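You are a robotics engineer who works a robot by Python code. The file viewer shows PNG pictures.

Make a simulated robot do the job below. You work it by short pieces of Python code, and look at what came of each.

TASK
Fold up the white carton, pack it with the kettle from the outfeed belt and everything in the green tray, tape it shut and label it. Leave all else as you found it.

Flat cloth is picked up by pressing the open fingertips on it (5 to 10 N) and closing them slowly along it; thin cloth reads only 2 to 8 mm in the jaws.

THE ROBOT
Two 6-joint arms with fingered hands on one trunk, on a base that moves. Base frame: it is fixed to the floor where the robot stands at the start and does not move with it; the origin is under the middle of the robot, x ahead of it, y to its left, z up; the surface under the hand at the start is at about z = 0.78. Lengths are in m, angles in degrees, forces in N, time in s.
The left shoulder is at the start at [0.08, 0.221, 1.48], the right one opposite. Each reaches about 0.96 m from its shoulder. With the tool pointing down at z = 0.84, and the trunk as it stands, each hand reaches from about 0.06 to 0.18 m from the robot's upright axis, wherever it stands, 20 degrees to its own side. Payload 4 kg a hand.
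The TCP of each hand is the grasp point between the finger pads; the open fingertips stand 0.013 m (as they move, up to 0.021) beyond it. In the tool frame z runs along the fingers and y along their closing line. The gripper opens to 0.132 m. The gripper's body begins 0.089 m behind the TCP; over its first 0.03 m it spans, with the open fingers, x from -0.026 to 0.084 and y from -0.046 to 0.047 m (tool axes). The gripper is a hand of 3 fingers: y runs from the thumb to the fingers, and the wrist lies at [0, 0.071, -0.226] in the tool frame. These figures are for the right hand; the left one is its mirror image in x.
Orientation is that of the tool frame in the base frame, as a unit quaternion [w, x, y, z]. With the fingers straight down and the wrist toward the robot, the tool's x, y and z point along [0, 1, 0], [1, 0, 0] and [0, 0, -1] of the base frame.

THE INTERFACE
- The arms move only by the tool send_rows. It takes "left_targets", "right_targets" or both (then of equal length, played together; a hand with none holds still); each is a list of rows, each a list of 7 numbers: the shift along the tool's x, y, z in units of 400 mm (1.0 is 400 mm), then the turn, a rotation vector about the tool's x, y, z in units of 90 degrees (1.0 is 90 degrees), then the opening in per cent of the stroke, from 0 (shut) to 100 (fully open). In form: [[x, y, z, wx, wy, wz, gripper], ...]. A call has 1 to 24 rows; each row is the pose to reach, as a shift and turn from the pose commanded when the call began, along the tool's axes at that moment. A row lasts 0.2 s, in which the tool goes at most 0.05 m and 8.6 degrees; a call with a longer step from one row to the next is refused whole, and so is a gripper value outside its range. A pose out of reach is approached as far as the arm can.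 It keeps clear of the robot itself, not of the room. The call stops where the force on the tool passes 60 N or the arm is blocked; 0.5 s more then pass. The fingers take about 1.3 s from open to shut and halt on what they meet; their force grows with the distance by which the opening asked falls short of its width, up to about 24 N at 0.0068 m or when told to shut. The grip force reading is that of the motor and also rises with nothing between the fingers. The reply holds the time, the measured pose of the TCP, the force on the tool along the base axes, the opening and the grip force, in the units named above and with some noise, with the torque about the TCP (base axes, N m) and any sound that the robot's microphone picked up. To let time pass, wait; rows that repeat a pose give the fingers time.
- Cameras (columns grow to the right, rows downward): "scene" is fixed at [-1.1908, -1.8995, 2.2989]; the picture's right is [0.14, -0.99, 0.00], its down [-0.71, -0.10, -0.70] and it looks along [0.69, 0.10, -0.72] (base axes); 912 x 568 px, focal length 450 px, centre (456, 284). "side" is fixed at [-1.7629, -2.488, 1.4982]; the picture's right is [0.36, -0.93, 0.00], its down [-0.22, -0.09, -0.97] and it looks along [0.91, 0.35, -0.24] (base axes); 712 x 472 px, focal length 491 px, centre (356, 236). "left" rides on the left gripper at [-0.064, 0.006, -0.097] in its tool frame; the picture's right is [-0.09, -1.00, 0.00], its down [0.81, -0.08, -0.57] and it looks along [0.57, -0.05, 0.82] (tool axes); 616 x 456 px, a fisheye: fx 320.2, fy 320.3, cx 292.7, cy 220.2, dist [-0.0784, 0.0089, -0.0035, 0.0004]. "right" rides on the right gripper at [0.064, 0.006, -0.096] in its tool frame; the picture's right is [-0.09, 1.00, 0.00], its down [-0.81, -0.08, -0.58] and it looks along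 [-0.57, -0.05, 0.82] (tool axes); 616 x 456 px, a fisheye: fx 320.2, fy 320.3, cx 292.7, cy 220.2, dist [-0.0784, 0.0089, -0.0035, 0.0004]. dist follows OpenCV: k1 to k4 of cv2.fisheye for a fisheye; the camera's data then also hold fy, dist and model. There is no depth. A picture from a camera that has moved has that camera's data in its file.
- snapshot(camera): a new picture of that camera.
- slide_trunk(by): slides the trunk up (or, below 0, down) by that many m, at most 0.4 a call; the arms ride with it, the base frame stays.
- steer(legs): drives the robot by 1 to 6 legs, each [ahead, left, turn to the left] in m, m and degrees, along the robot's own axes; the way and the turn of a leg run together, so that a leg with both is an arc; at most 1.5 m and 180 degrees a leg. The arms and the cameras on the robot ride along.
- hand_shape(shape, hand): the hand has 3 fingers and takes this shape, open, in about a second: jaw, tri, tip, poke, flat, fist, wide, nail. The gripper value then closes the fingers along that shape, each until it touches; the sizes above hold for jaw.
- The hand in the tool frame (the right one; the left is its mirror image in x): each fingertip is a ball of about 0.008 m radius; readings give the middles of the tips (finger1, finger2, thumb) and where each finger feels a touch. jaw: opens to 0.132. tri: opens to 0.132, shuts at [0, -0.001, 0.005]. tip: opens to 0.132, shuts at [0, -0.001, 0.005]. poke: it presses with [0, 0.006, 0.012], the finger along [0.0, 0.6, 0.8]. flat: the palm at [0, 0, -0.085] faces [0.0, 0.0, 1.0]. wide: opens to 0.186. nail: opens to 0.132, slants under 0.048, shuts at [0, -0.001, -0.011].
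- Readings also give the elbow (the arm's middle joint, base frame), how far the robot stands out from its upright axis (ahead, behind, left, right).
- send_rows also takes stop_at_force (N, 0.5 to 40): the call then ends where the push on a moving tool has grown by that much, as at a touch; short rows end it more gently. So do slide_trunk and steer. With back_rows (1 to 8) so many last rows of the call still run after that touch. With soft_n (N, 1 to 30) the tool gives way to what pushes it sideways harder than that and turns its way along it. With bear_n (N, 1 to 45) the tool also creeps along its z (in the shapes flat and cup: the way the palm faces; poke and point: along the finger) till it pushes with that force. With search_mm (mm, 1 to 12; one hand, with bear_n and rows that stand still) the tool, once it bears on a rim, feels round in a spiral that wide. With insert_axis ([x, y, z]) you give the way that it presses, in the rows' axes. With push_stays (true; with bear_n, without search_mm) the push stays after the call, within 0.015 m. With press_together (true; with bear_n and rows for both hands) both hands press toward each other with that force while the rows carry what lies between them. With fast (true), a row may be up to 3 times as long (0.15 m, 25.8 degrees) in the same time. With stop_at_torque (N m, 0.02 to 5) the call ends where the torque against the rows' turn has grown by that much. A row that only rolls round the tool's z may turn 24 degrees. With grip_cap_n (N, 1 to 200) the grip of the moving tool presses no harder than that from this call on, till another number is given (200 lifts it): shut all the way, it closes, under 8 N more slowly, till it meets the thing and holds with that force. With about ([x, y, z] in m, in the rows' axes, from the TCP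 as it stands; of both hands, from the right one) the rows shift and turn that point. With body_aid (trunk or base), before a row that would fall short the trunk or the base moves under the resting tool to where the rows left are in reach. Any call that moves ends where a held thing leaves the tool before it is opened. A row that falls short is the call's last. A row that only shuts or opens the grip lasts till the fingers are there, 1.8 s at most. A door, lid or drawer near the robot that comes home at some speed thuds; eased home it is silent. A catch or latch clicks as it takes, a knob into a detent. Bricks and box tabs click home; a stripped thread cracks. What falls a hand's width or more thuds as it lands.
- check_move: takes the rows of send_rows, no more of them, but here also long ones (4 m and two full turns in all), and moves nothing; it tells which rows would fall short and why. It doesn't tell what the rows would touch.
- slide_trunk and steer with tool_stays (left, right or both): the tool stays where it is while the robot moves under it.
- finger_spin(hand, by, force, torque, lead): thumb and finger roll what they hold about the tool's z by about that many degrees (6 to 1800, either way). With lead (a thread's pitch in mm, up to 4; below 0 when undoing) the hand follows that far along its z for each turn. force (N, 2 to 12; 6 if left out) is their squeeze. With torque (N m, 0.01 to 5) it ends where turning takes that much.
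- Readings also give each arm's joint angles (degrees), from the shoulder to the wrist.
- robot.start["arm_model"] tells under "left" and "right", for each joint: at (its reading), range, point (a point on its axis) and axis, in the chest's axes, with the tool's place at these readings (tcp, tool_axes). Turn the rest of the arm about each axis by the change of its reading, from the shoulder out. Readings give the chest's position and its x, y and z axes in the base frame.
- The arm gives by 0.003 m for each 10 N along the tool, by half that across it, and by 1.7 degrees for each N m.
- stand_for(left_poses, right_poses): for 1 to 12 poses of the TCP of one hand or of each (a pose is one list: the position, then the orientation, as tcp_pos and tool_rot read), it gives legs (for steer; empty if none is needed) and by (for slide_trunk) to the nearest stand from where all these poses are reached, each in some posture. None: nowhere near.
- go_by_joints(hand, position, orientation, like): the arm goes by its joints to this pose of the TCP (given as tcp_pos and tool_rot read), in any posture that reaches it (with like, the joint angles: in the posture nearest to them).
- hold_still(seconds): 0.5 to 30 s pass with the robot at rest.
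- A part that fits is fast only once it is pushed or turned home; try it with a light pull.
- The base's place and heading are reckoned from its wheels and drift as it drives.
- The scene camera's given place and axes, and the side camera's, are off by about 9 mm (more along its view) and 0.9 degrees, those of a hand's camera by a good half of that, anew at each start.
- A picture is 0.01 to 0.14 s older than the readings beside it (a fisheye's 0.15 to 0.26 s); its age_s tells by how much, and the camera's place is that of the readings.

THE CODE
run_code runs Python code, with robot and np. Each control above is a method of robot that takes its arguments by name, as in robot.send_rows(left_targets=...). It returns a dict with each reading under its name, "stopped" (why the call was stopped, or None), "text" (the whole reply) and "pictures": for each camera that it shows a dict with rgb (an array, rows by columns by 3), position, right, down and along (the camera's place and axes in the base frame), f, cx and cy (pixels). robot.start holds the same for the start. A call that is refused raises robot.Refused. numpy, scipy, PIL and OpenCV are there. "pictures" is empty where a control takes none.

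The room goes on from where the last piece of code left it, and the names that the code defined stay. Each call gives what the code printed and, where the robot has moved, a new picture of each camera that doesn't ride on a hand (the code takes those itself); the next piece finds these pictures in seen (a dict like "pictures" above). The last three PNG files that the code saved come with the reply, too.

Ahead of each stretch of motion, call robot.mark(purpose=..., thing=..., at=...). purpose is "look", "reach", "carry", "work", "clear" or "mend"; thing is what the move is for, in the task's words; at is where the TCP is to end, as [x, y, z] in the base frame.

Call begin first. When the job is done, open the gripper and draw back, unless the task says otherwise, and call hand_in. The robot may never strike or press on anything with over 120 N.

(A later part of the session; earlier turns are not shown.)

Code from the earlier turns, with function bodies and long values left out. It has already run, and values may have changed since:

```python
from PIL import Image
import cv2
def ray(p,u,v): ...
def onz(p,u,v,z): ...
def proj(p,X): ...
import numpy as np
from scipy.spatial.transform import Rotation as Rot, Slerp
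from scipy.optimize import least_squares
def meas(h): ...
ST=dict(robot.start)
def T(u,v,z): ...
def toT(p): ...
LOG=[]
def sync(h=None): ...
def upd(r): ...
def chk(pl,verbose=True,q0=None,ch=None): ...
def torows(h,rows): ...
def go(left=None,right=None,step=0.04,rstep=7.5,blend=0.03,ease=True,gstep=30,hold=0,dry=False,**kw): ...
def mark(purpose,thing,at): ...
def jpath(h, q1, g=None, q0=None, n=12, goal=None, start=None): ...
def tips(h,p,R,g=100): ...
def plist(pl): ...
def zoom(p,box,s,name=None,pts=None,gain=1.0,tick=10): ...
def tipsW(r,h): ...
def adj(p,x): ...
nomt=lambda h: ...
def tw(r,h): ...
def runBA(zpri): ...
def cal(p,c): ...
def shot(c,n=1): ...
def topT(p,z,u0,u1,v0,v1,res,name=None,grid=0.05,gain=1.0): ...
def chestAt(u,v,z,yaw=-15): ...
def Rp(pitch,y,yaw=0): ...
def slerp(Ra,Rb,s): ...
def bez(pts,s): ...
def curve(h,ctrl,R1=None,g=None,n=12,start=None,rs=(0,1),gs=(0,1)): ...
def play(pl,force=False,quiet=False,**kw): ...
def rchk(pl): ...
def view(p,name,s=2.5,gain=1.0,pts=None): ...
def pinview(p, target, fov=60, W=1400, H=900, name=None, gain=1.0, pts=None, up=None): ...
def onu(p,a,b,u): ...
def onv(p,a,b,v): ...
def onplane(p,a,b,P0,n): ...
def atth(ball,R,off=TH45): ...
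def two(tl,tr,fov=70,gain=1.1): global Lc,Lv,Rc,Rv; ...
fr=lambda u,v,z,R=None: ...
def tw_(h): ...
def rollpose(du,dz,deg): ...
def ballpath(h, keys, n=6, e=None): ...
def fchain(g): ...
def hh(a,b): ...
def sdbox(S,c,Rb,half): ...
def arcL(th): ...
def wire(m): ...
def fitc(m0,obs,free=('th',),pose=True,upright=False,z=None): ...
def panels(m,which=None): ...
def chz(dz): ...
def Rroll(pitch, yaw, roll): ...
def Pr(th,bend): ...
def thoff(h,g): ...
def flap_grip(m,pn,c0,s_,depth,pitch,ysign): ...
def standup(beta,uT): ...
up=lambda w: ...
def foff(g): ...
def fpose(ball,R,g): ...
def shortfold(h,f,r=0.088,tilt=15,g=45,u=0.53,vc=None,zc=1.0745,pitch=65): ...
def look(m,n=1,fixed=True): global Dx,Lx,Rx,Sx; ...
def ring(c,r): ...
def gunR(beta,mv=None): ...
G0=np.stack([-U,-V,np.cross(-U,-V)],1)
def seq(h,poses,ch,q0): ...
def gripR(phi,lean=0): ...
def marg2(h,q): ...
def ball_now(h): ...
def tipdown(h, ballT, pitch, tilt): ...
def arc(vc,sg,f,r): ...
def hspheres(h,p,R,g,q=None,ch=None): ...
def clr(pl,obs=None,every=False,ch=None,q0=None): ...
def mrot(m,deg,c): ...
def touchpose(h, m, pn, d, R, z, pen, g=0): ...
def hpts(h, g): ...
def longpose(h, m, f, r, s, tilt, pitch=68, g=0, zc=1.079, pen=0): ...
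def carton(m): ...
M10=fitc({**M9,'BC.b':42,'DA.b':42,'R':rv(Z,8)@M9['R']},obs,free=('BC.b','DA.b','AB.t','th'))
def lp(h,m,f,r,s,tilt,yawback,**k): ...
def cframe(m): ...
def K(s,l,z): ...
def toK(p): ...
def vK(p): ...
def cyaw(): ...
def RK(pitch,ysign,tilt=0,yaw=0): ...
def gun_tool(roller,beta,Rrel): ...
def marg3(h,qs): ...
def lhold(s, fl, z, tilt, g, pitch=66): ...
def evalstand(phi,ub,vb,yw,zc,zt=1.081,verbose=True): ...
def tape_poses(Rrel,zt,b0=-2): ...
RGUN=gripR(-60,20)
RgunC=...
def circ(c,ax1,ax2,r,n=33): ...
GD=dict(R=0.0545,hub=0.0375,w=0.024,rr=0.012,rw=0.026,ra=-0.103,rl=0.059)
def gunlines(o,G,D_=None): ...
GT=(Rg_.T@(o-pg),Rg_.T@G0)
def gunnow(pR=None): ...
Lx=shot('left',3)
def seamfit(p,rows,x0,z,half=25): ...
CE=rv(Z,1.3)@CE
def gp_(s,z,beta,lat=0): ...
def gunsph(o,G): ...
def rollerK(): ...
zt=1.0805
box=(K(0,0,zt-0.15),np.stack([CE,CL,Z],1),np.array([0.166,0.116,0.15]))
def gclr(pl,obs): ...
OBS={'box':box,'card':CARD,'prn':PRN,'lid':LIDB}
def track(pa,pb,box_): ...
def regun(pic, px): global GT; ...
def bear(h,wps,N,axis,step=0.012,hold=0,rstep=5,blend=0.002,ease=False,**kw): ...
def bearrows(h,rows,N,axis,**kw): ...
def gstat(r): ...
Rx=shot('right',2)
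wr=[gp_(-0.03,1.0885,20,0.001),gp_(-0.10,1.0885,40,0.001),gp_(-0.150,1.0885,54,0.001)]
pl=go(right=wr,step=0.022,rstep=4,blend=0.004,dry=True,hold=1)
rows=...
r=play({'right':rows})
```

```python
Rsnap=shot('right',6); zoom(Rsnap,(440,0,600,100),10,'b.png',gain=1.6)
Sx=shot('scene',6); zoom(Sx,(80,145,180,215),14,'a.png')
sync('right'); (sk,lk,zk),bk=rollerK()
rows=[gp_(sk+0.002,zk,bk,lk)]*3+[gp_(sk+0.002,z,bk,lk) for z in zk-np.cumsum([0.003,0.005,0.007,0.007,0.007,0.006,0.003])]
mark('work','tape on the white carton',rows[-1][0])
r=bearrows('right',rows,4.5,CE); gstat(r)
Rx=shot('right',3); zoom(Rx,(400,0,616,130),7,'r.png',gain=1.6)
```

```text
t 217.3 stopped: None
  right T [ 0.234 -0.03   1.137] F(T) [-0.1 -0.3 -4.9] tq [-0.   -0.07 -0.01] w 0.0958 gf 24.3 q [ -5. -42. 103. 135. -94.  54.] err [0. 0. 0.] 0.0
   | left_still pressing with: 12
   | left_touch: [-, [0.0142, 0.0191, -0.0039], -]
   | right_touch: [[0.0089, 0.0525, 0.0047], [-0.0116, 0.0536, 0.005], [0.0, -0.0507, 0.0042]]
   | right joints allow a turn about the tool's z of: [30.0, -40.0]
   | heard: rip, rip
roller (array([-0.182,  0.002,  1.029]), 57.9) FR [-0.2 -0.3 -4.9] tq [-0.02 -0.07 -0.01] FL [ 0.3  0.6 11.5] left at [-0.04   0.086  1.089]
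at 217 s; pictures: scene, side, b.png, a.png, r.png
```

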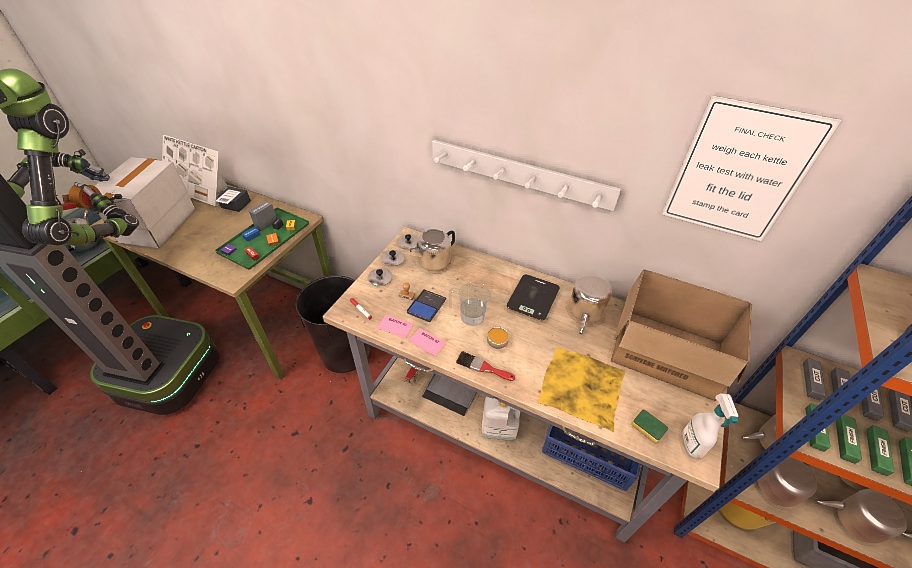

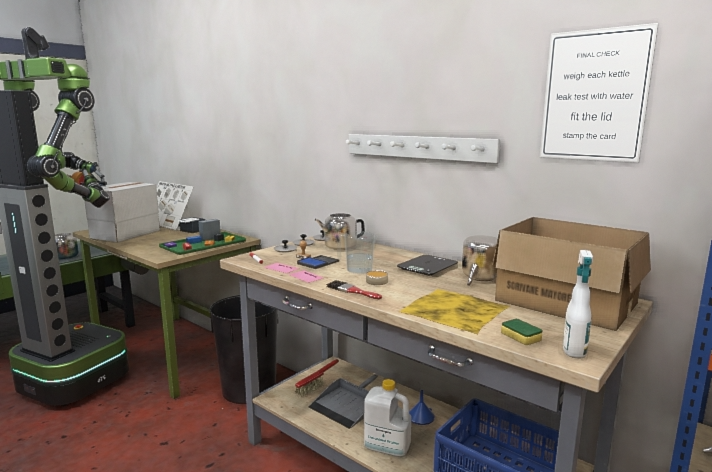

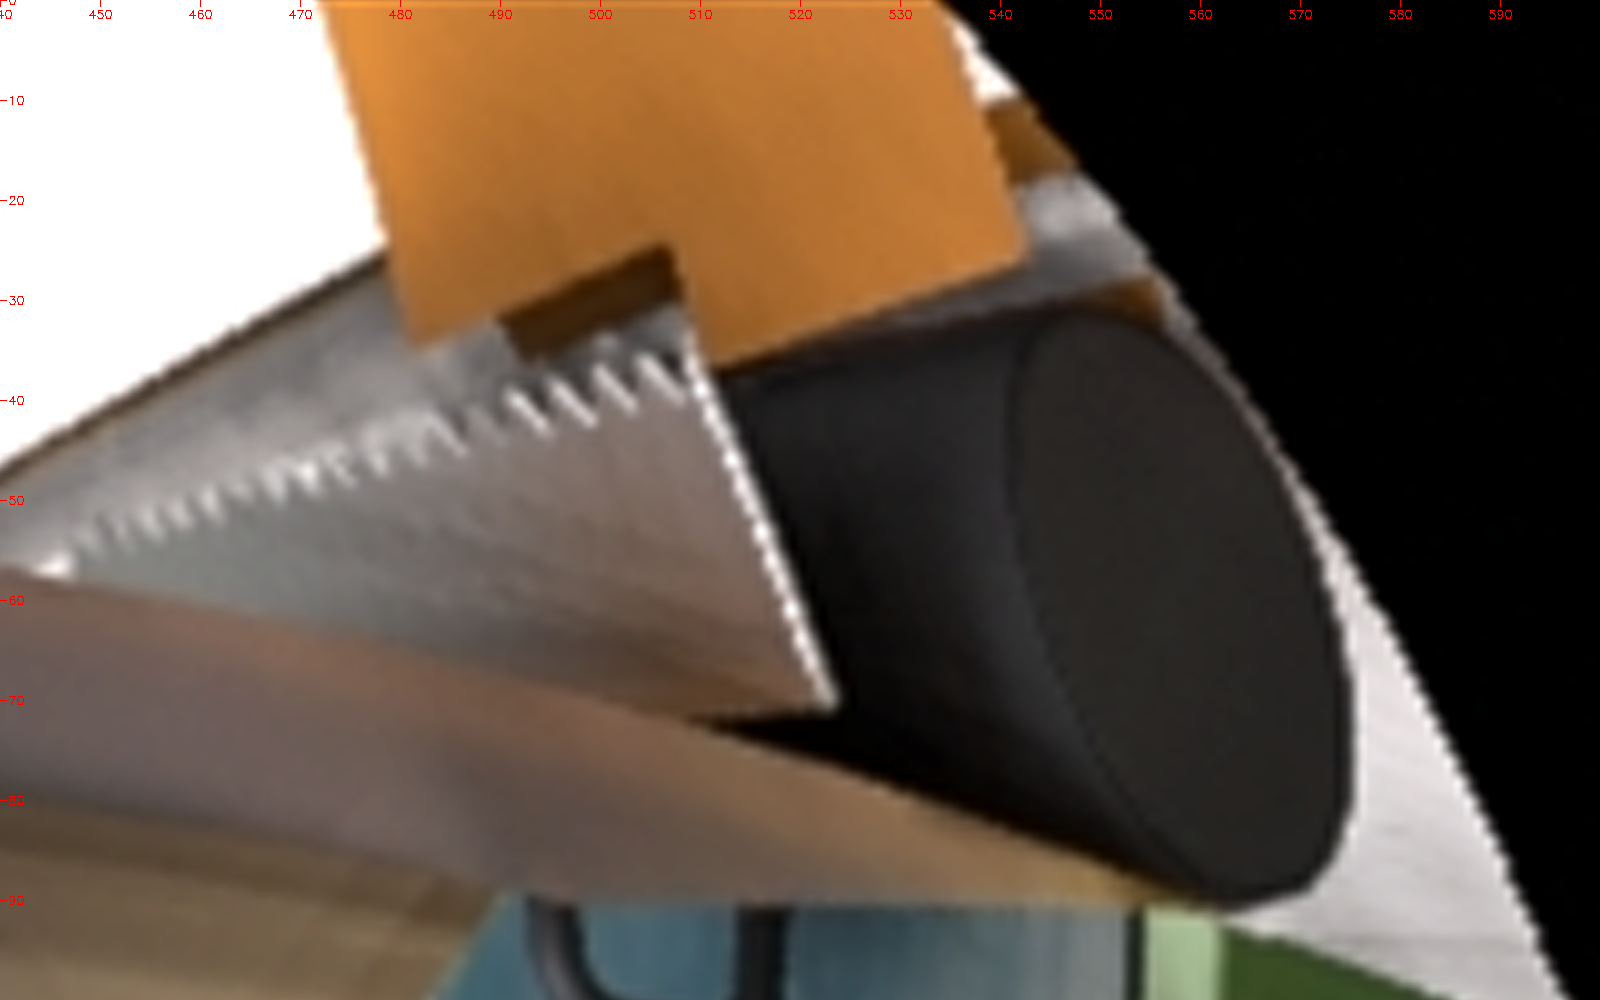

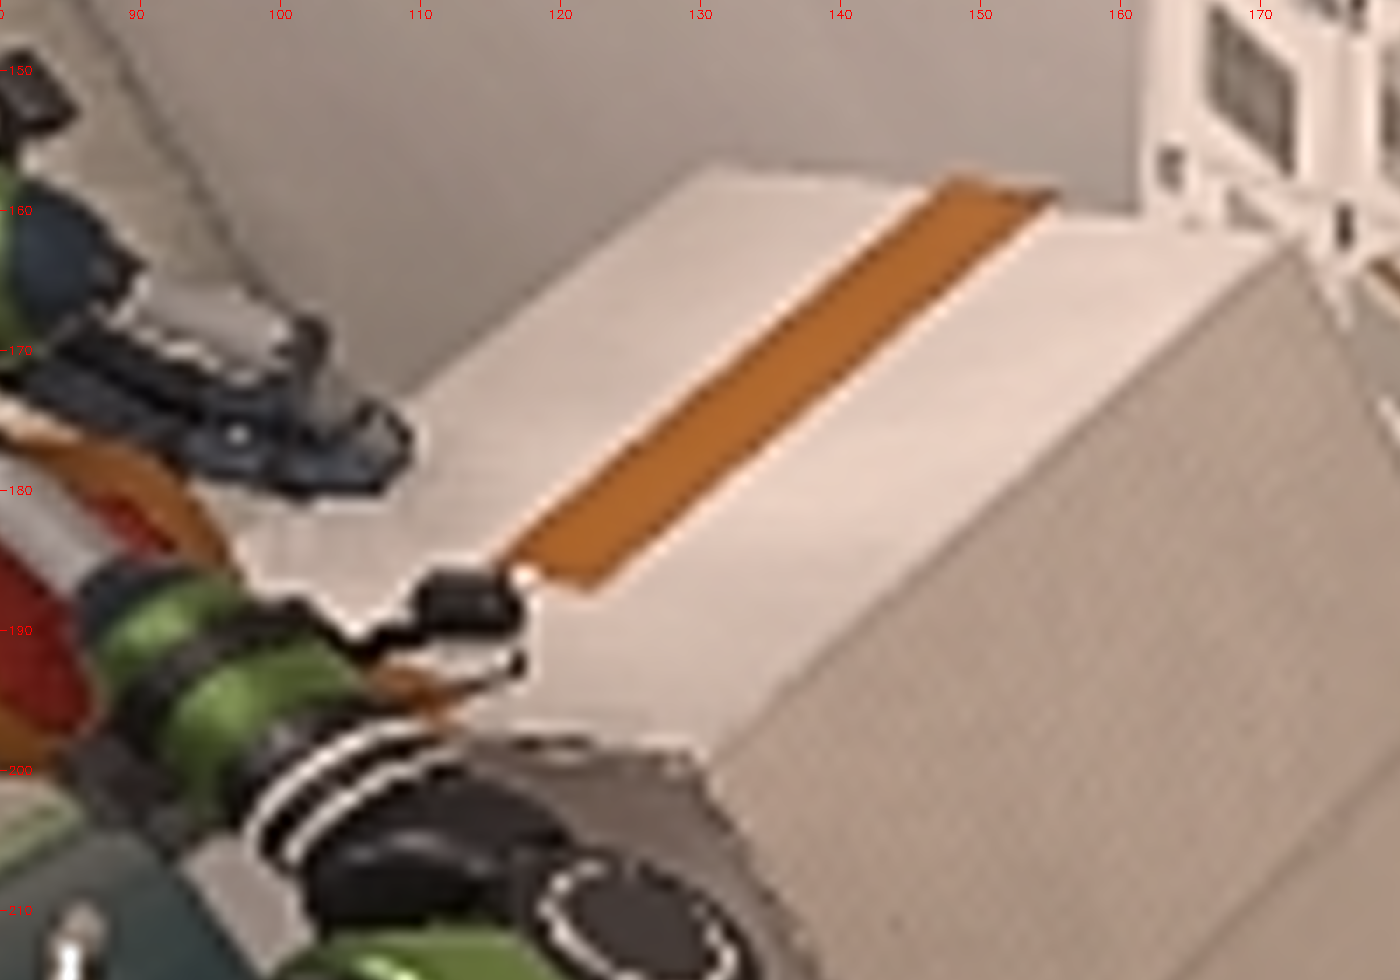

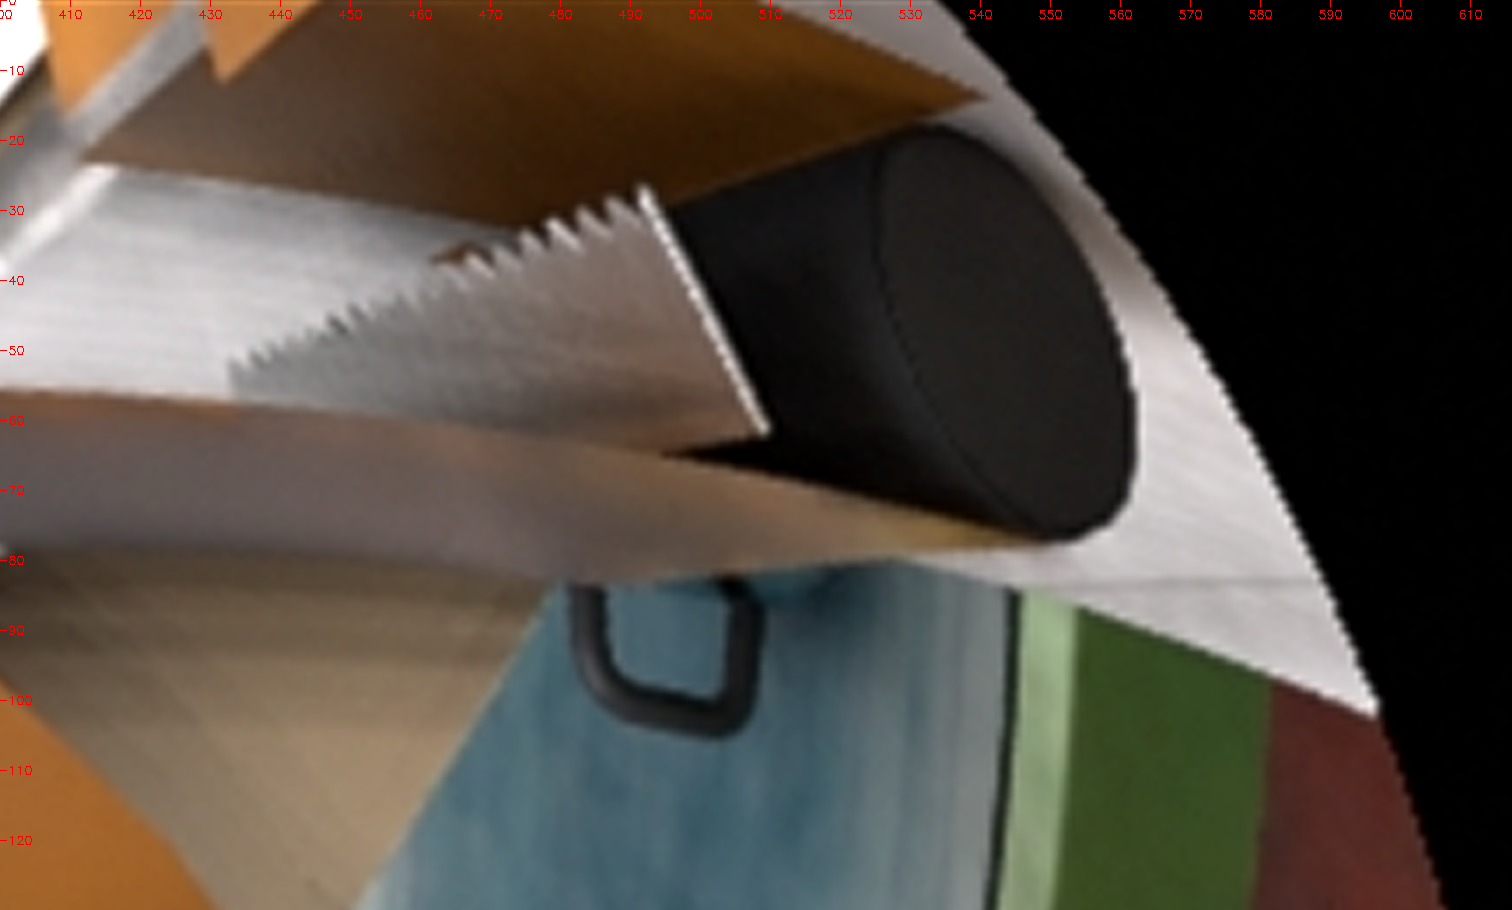

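```python
Image.fromarray(np.hstack([zoom(p_,(100,0,616,456),1.8,tick=50,gain=1.5) for p_ in (Rsnap,Rx)])).save('b.png')
view(Rx,'r.png',2.2,gain=1.4,pts=gunlines(*gunnow())+[np.array([K(-0.170,0.1,1.0765),K(-0.170,-0.1,1.0765)]),np.array([K(-0.170,0.024,1.0765),K(-0.170,0.024,1.0)]),np.array([K(-0.170,-0.024,1.0765),K(-0.170,-0.024,1.0)])])
print(LOG[-1][1])
Sx=shot('scene',6); Dx=shot('side',6); a=zoom(Sx,(50,145,180,235),7); b_=zoom(Dx,(50,150,150,219.3),9.1)
Image.fromarray(np.hstack([a[:630],b_[:630]])).save('a.png')
```

```text
t: 217.3
left_tcp_pos: [0.4234, -0.0095, 1.0888]
left_tool_rot: [0.197, -0.04, 0.95, -0.24]
left_force: [0.3, 0.6, 11.5]
left_still pressing with: 12
left_torque: [0.04, 0.09, 0.0]
left_grip_width: 0.0
left_grip_force: 23.6
left_shape: jaw
left_fingertips: [[-0.0118, 0.0017, 0.0027], [0.0119, -0.0034, 0.0003], [-0.0003, -0.0016, 0.0024]]
left_touch: [-, [0.0142, 0.0191, -0.0039], -]
left_joint angles: [7.7, -23.7, 0.0, 124.7, 68.9, -79.9, 83.2]
left_elbow: [-0.0062, 0.1344, 1.21]
right_tcp_pos: [0.2182, -0.0893, 1.1375]
right_tool_rot: [0.696, -0.693, 0.129, -0.134]
right_force: [-0.2, -0.3, -4.9]
right_torque: [-0.02, -0.07, -0.01]
right_grip_width: 0.0958
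right_grip_force: 24.3
right_shape: jaw
right_fingertips: [[0.0117, 0.0567, 0.0064], [-0.012, 0.0591, 0.0044], [-0.0008, -0.0582, 0.0025]]
right_touch: [[0.0089, 0.0525, 0.0047], [-0.0116, 0.0536, 0.005], [0.0, -0.0507, 0.0042]]
right_joint angles: [-4.8, -41.6, 0.0, 102.8, 134.6, -93.8, 54.5]
right_elbow: [-0.1456, -0.3021, 1.2638]
right joints allow a turn about the tool's z of: [30.0, -40.0]
trunk travel left (down, up): [-0.822, 0.018]
robot x, y, heading: [0.0142, -0.0703, -4.9]
stands out: [0.433, 0.29, 0.311, 0.299]
chest position: [0.0122, -0.0719, 1.5687]
chest axes: [[0.9967, -0.0814, 0.0008], [0.0814, 0.9967, 0.0001], [-0.0008, -0.0001, 1.0]]
heard: rip, rip
at 217 s; pictures: b.png, r.png, a.png
```

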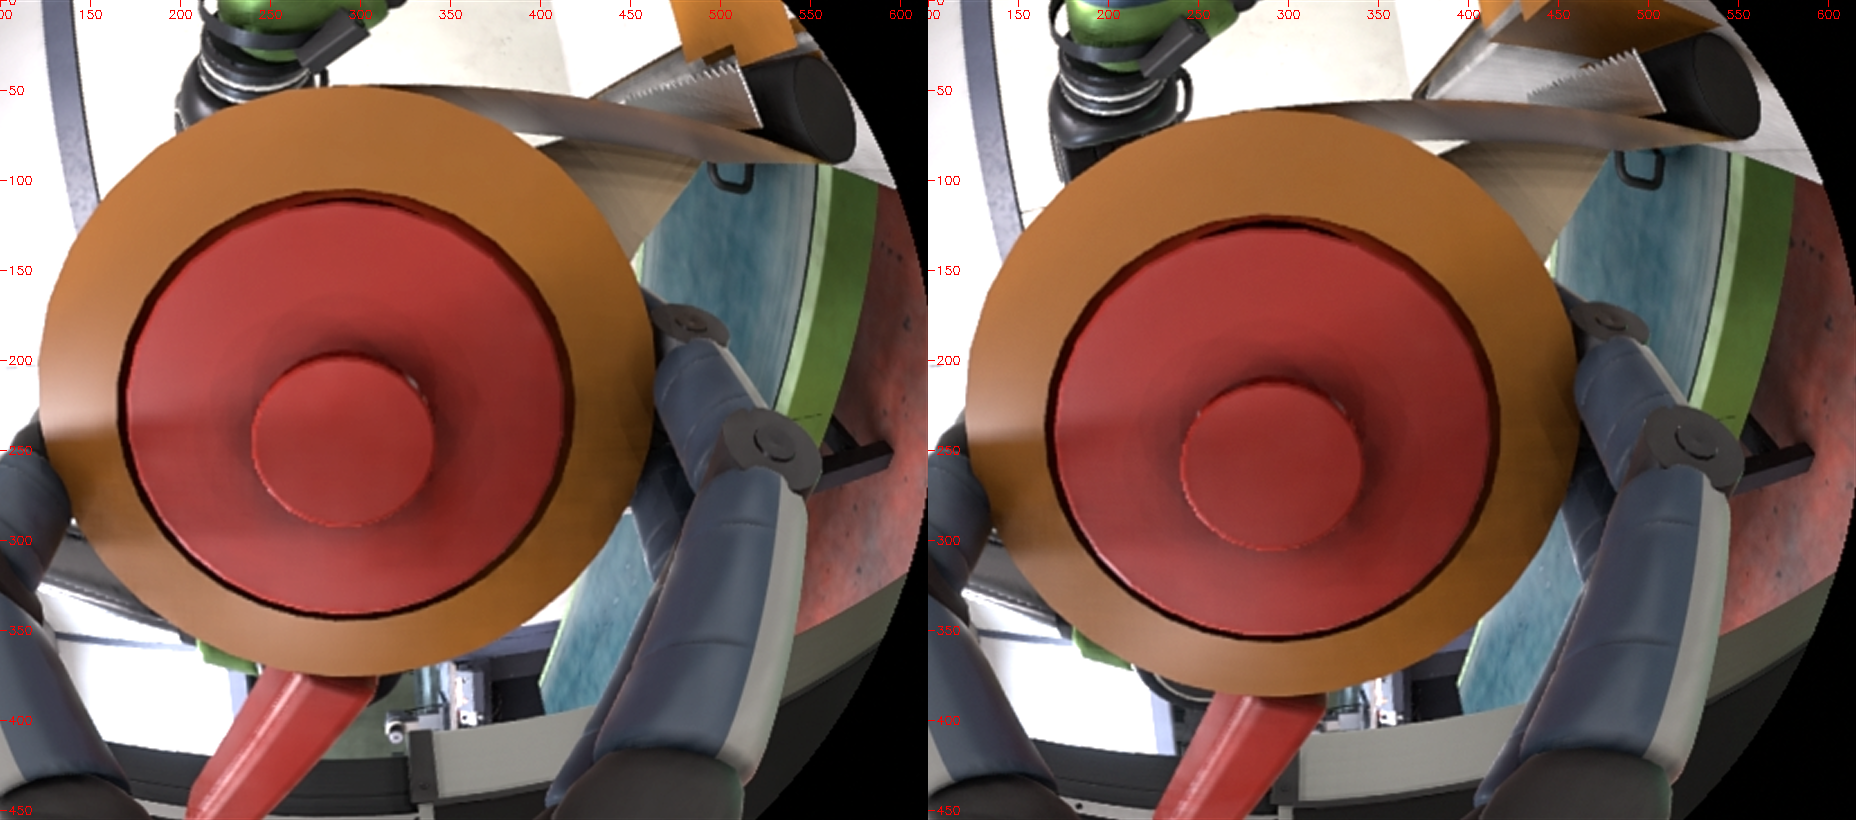

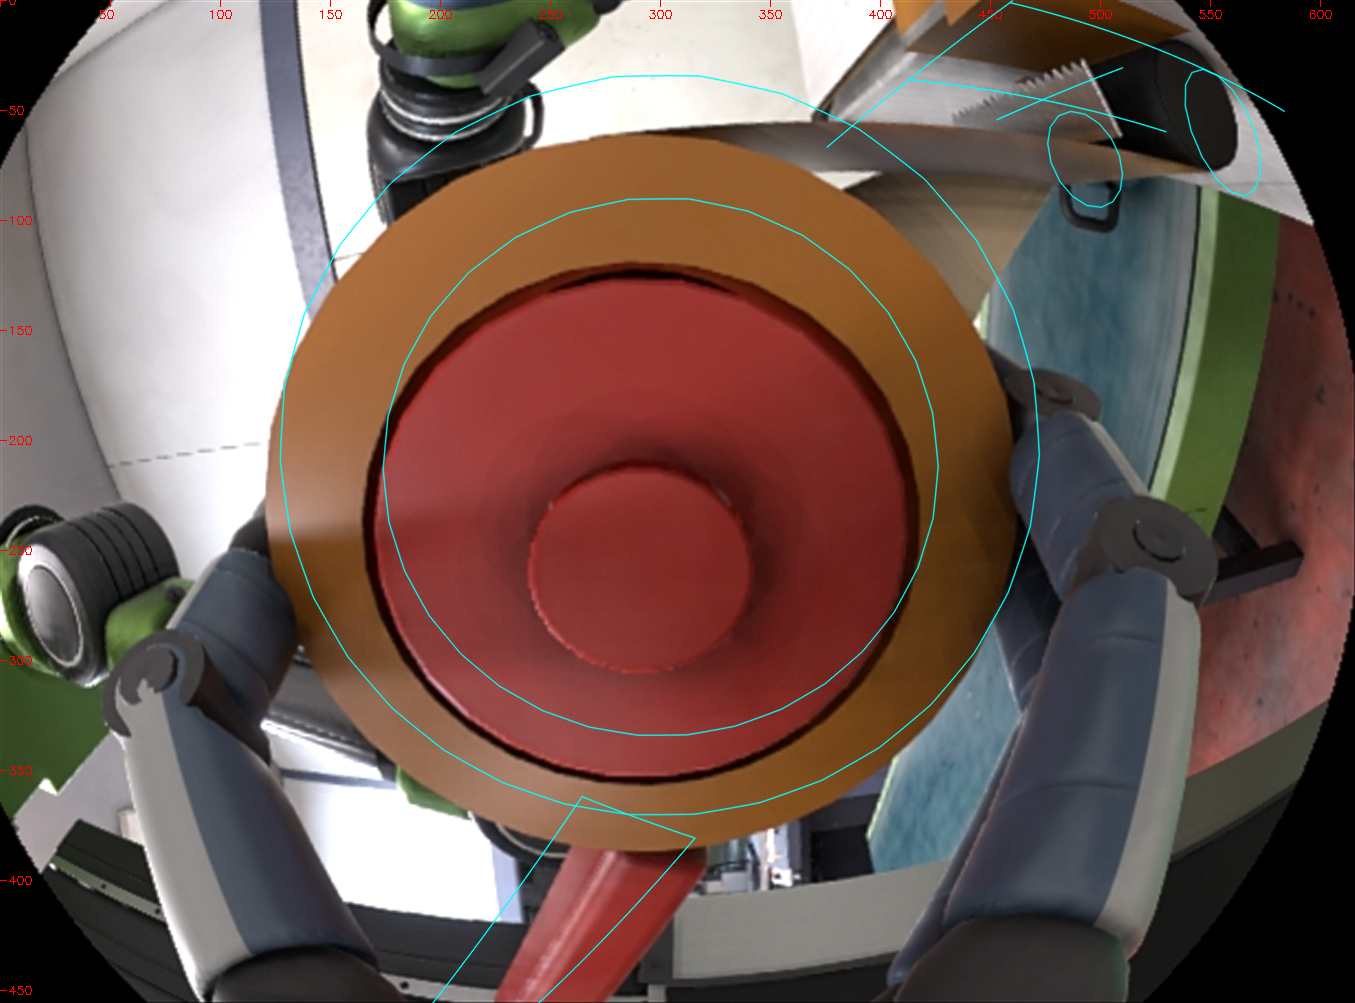

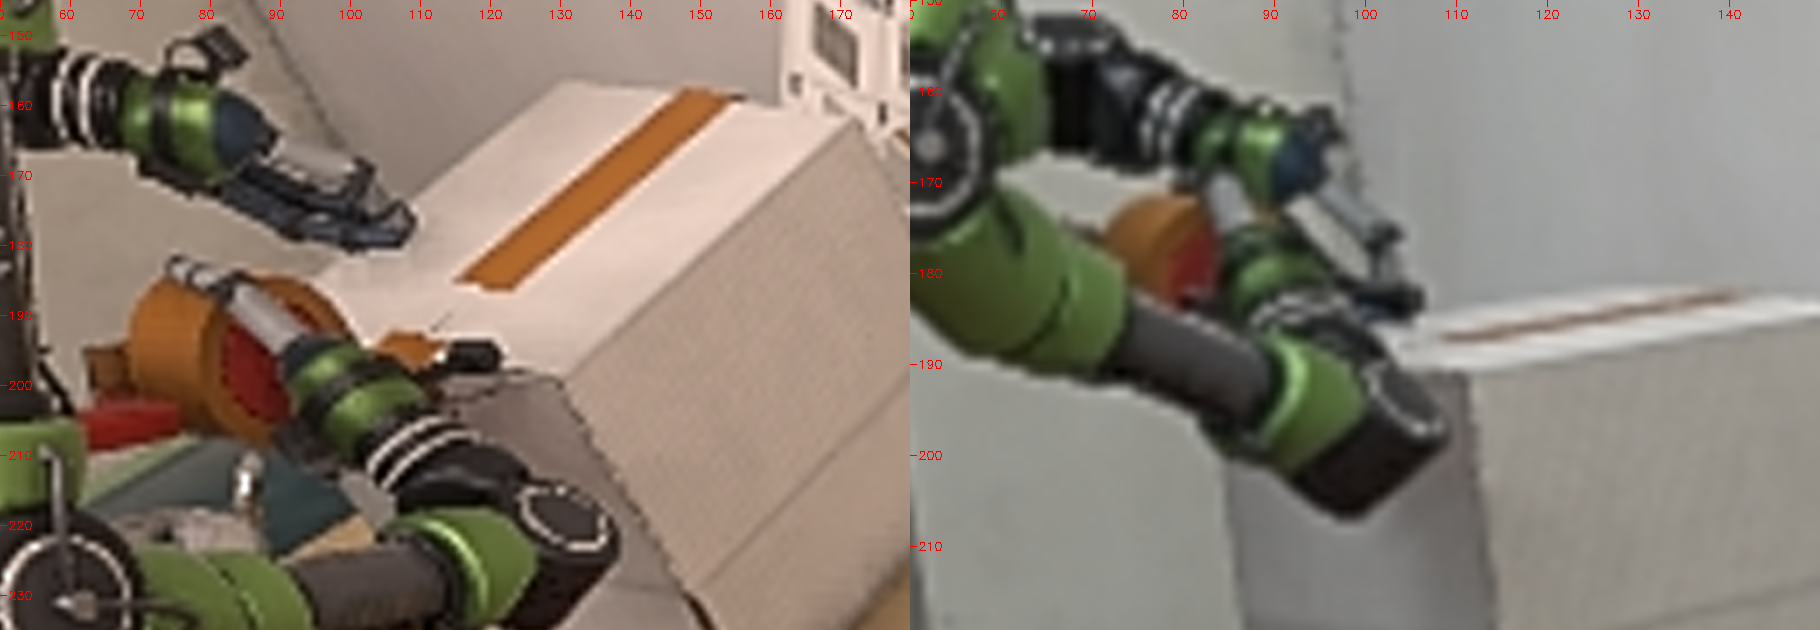

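```python
def hubpts(pic):
    a=cv2.GaussianBlur(pic['rgb'].astype(np.float32),(0,0),1.2); m=((a[...,0]>1.75*a[...,1])&(a[...,1]<1.45*a[...,2]+3)&(a[...,0]>35)).astype(np.uint8)
    m=cv2.morphologyEx(m,cv2.MORPH_CLOSE,np.ones((9,9),np.uint8)); m[350:]&=1
    n,lab=cv2.connectedComponents(m); m=(lab==lab[225,200 if lab[225,200] else 290]).astype(np.uint8)
    c=max(cv2.findContours(m,cv2.RETR_EXTERNAL,cv2.CHAIN_APPROX_NONE)[0],key=len); hull=cv2.convexHull(c); e=cv2.fitEllipse(hull)
    return cv2.ellipse2Poly((int(e[0][0]*16),int(e[0][1]*16)),(int(e[1][0]*8),int(e[1][1]*8)),int(e[2]),0,359,20)/16.,e
hp,e_=hubpts(RgunC); print(e_)
X_=np.array([onz(RgunC,x,y,0.8345) for x,y in hp]); oc=X_.mean(0); RH=np.linalg.norm(X_-oc,axis=1).mean(); oc[2]=0.809; print(toT(oc),RH,np.linalg.norm(X_-X_.mean(0),axis=1).std())
FE={k_:G0.T@(onz(RgunC,x,y,z)-oc) for k_,(x,y,z) in dict(rol=(544.5,51,0.835),tip=(491.5,26,0.8335),base=(508,61,0.8335)).items()}
FE['tip2']=FE['tip']*[1,1,-1]; print(FE,proj(RgunC,oc+G0@FE['tip2']))
ROL=tuple(FE['rol'][:2]); GD.update(ra=ROL[0],rl=ROL[1],ba=FE['tip'][0],bl=FE['tip'][1],hub=RH)
def fitgun(pic,obs,pR=None):
    global GT
    p,R=pR or meas('right'); o0,Gq=p+R@GT[0],R@GT[1]; hp,_=hubpts(pic); c=np.array(pic['position']); rays=np.array([ray(pic,x,y) for x,y in hp])
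    def mk(x): return o0+x[:3],Rot.from_rotvec(x[3:]).as_matrix()@Gq
    def res(x):
        o_,G=mk(x); f=o_+G[:,2]*0.0255; X=c+rays*(((f-c)@G[:,2])/(rays@G[:,2]))[:,None]
        r_=list((np.linalg.norm(X-f,axis=1)-RH)/0.0006)
        for k_,px in obs.items(): r_+=list(proj(pic,o_+G@FE[k_])-px)
        return np.r_[r_,x[3:]*5]
    s_=least_squares(res,np.zeros(6)); o_,G=mk(s_.x); GT=(R.T@(o_-p),R.T@G)
    print('gun in tool',(GT[0]*1000).round(1),'vs nominal',np.degrees(Rot.from_matrix((RGUN.T@G0).T@GT[1]).as_rotvec()).round(1),'rms',np.sqrt((s_.fun**2).mean()).round(2))
fitgun(Rx,dict(rol=(543.5,47.5),tip=(492,26.5),base=(509.5,62),tip2=(432,52)))
print(rollerK(), vK(gunnow()[1][:,2]).round(3))
view(Rx,'r.png',2.2,gain=1.4,pts=gunlines(*gunnow()))
for x,y in ((375,55),(412,22)): print(toK(onz(Rx,x,y,1.0765)).round(4))
def onK(pic,x,y,s):
    d=ray(pic,x,y); c=np.array(pic['position']); return toK(c+d*((K(s,0,0)-c)@CE)/(d@CE)).round(4)
for x,y in ((412,22),(470,32),(540,13),(462,37),(506,0)): print(onK(Rx,x,y,-0.167))
```

```text
((284.4189453125, 221.5906524658203), (231.80120849609375, 238.78814697265625), 98.78846740722656)
[ 0.567 -0.298  0.809] 0.03551457705633452 0.00015944775674616902
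{'rol': array([-0.104,  0.059,  0.026]), 'tip': array([-0.094,  0.033,  0.024]), 'base': array([-0.086,  0.044,  0.024]), 'tip2': array([-0.094,  0.033, -0.024])} [438.155  52.054]
gun in tool [-2.8 -0.2 -4. ] vs nominal [-2.4 -0.2  3.5] rms 0.43
(array([-0.179,  0.001,  1.039]), 63.9) [-0.017 -0.999 -0.041]
[-0.162  0.098  1.077]
[-0.163  0.022  1.077]
[-0.167  0.012  1.081]
[-0.167  0.013  1.05 ]
[-0.167 -0.032  1.042]
[-0.167  0.023  1.05 ]
[-0.167 -0.031  1.059]
at 217 s; pictures: r.png
```

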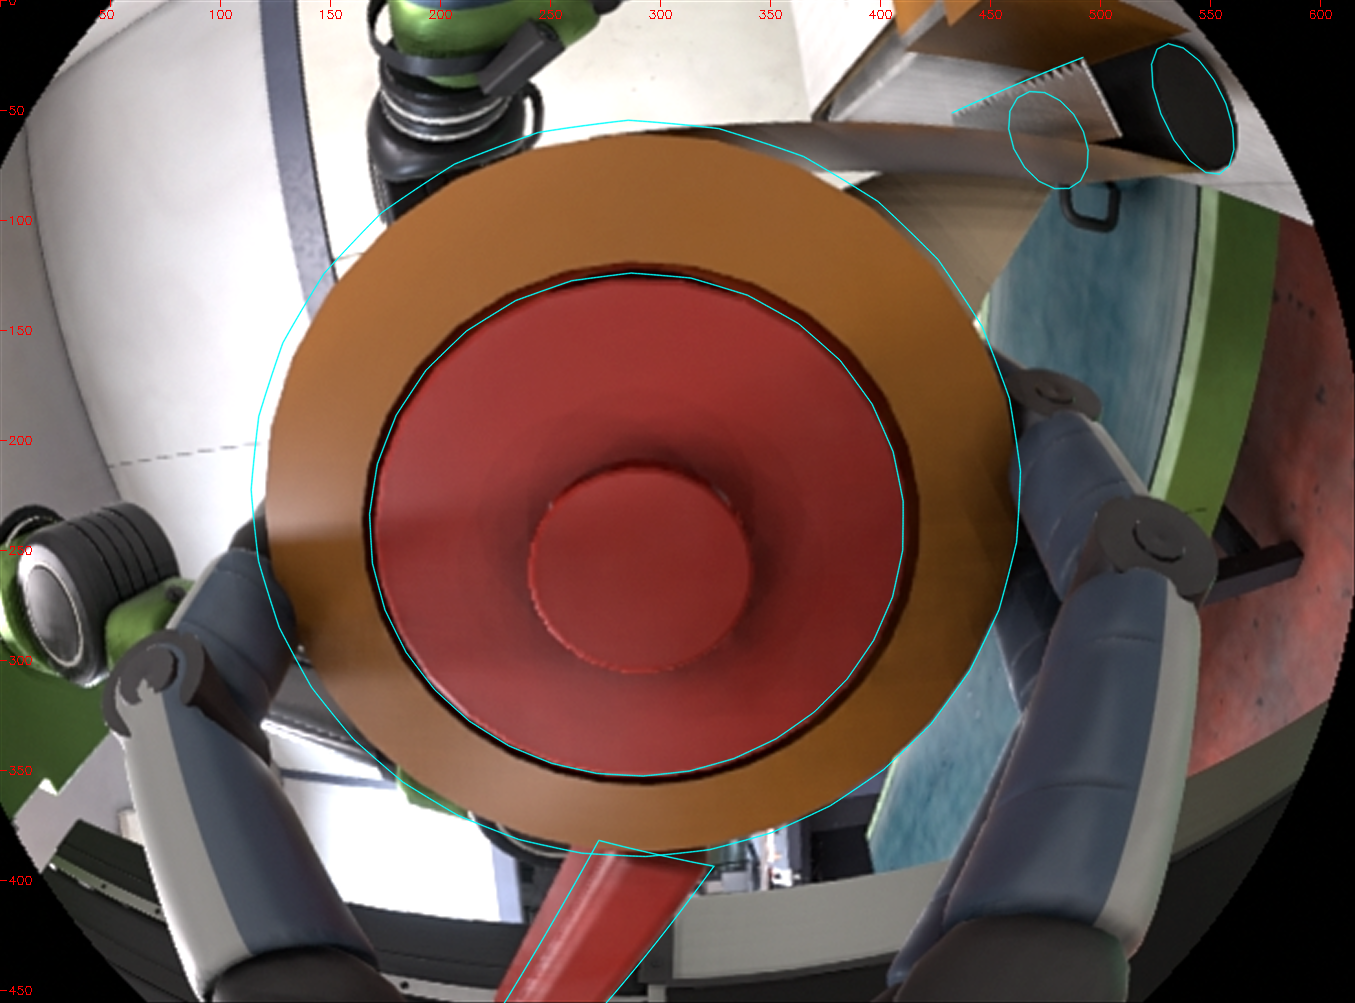

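```python
import inspect
look(M10,2)
print(rollerK()); print(GT, ROL, FE, GD)
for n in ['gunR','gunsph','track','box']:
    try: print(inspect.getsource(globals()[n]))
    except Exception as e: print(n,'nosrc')
print(ST.keys())
print(ST['text'])
print({k:v for k,v in OBS.items()}.keys())
```

```text
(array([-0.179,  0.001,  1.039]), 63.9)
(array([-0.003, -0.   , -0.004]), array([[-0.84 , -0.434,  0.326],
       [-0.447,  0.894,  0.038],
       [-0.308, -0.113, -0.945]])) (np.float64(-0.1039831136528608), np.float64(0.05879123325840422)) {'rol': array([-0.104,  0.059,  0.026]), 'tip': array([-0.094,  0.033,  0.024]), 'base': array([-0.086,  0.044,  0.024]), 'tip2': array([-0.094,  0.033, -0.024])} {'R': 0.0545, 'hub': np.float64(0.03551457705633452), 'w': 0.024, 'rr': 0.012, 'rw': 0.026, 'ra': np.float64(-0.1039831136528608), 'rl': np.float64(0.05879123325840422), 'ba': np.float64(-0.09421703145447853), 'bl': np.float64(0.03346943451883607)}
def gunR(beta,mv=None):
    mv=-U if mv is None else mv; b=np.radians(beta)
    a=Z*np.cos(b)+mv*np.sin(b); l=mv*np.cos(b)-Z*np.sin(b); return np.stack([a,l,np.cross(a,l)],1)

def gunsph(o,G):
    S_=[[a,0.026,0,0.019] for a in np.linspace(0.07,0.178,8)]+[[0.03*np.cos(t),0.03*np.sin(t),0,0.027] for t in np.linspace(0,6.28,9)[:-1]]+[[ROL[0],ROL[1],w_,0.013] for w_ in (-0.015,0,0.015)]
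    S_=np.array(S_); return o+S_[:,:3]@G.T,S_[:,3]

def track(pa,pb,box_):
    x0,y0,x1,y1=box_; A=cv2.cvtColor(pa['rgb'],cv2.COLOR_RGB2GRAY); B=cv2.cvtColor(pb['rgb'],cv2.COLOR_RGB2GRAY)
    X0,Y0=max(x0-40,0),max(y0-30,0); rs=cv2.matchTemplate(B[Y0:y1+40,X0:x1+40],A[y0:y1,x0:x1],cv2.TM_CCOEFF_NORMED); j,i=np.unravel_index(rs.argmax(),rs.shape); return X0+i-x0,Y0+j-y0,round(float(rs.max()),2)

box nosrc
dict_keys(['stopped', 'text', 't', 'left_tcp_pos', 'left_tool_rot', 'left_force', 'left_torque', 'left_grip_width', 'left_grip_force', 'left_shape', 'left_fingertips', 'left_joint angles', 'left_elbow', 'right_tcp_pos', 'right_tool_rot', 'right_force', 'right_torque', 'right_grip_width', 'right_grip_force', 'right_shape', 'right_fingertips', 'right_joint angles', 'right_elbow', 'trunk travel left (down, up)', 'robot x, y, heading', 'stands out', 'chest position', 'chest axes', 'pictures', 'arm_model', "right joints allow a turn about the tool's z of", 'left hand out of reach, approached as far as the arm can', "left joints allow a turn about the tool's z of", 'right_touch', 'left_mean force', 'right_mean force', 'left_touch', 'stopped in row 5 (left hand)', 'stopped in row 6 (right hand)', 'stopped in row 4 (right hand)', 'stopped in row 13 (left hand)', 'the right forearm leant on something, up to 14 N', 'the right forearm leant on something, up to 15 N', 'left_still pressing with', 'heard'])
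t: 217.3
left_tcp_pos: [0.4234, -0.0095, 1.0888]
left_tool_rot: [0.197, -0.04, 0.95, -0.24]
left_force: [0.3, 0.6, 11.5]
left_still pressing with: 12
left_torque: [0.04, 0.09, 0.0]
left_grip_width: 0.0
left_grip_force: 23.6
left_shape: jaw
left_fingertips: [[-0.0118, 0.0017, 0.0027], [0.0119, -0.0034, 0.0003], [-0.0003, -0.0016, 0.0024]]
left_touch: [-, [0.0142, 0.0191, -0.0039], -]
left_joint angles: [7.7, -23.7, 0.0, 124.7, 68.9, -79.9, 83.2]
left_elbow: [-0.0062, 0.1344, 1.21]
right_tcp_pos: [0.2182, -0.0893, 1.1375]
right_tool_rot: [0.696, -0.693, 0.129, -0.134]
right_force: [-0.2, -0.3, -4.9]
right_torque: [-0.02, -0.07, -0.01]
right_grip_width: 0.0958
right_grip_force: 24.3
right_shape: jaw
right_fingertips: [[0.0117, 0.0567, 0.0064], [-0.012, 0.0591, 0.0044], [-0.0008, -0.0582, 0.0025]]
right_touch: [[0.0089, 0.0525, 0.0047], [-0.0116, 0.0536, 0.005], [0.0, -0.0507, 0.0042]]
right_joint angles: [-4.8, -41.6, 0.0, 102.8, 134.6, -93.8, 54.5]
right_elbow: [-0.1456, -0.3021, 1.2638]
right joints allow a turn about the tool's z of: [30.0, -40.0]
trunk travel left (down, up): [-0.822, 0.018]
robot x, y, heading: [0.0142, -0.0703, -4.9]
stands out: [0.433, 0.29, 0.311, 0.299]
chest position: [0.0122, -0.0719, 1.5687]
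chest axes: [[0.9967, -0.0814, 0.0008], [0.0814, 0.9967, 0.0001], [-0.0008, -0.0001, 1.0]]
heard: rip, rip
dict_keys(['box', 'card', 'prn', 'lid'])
at 217 s; pictures: hands.png, a.png
```

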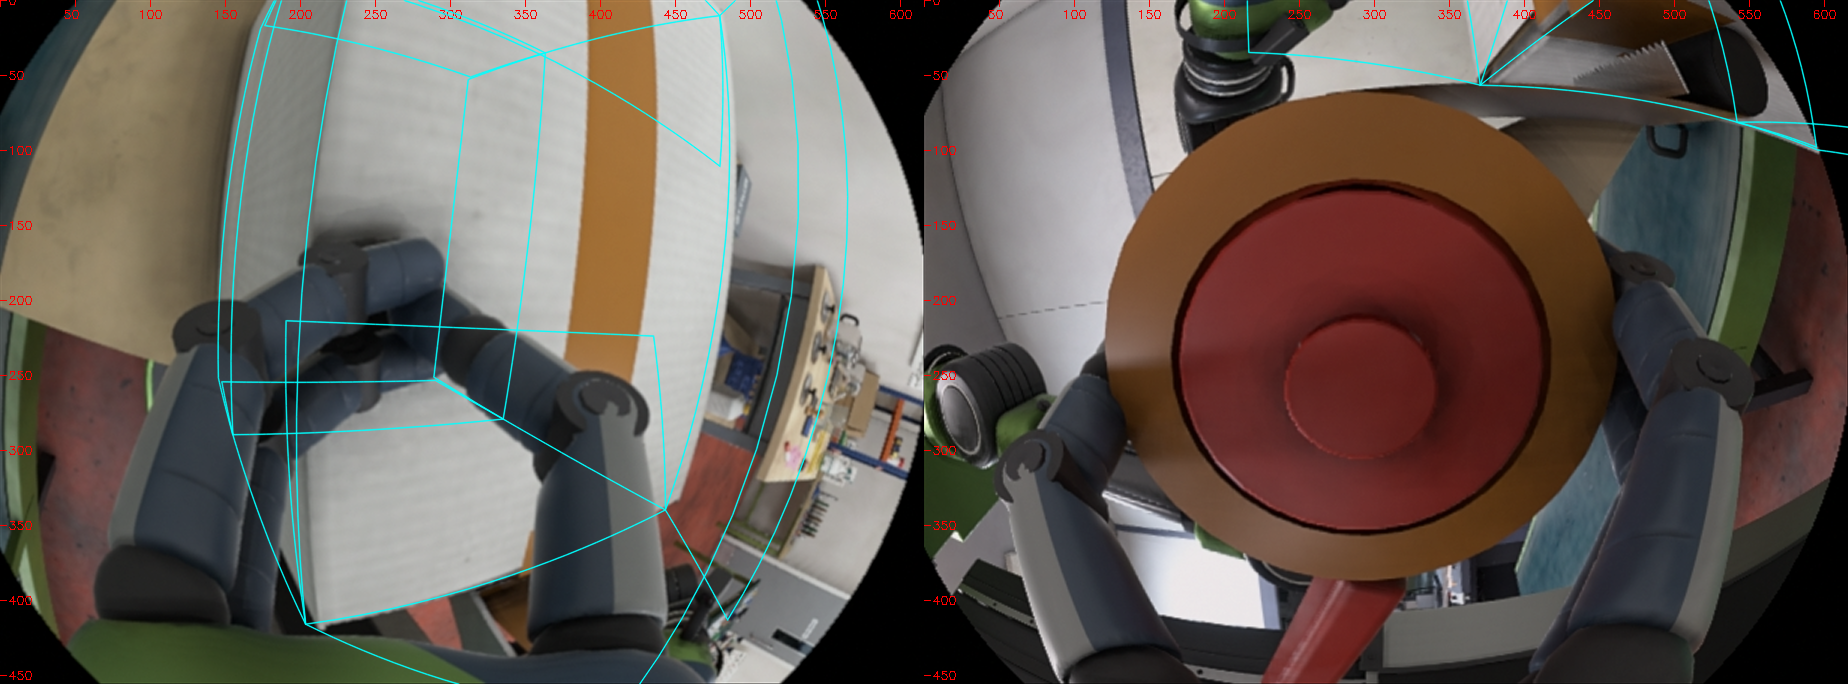

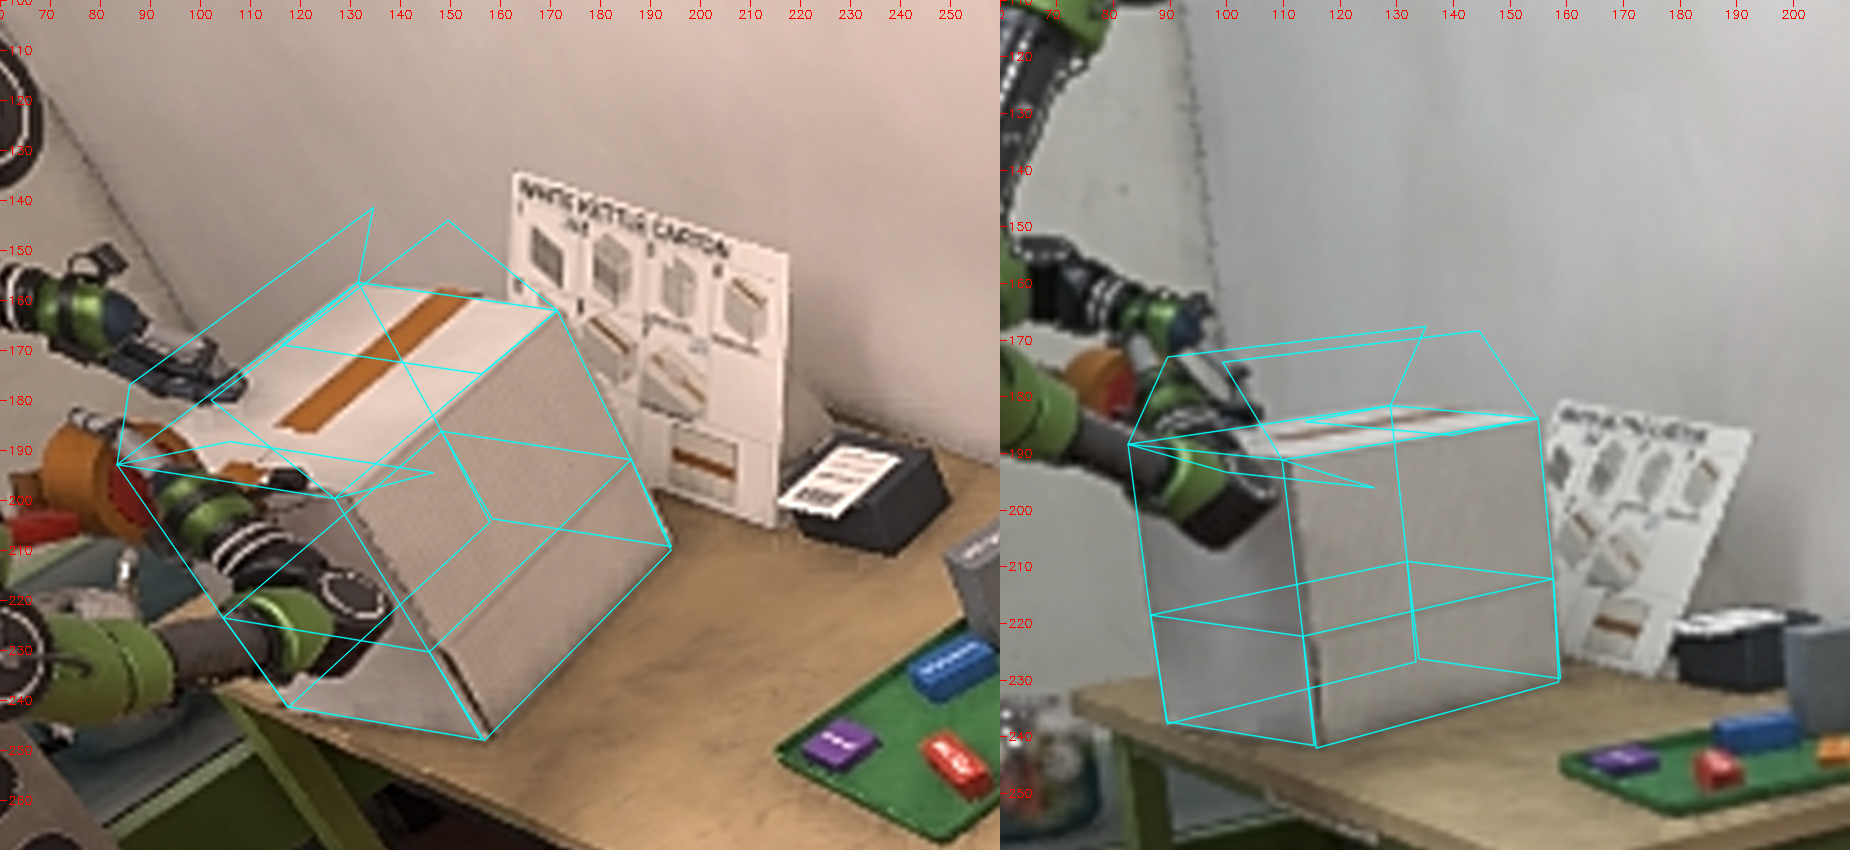

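```python
Rx=shot('right',4)
a=zoom(Rx,(380,0,616,130),7,tick=10)
Image.fromarray(a).save('b.png')
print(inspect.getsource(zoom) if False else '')
print(box)
print(rollerK(), toK(meas('right')[0]))
o_,G=gunnow()
for k,v in FE.items(): print(k,toK(o_+G@v).round(4))
```

```text
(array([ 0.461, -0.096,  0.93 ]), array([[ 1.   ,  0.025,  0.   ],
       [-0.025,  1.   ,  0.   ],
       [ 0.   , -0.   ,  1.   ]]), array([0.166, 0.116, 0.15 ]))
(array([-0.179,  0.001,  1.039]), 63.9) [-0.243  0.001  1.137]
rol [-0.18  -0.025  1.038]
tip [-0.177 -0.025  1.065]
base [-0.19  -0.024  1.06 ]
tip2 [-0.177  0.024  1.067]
at 217 s; pictures: b.png
```

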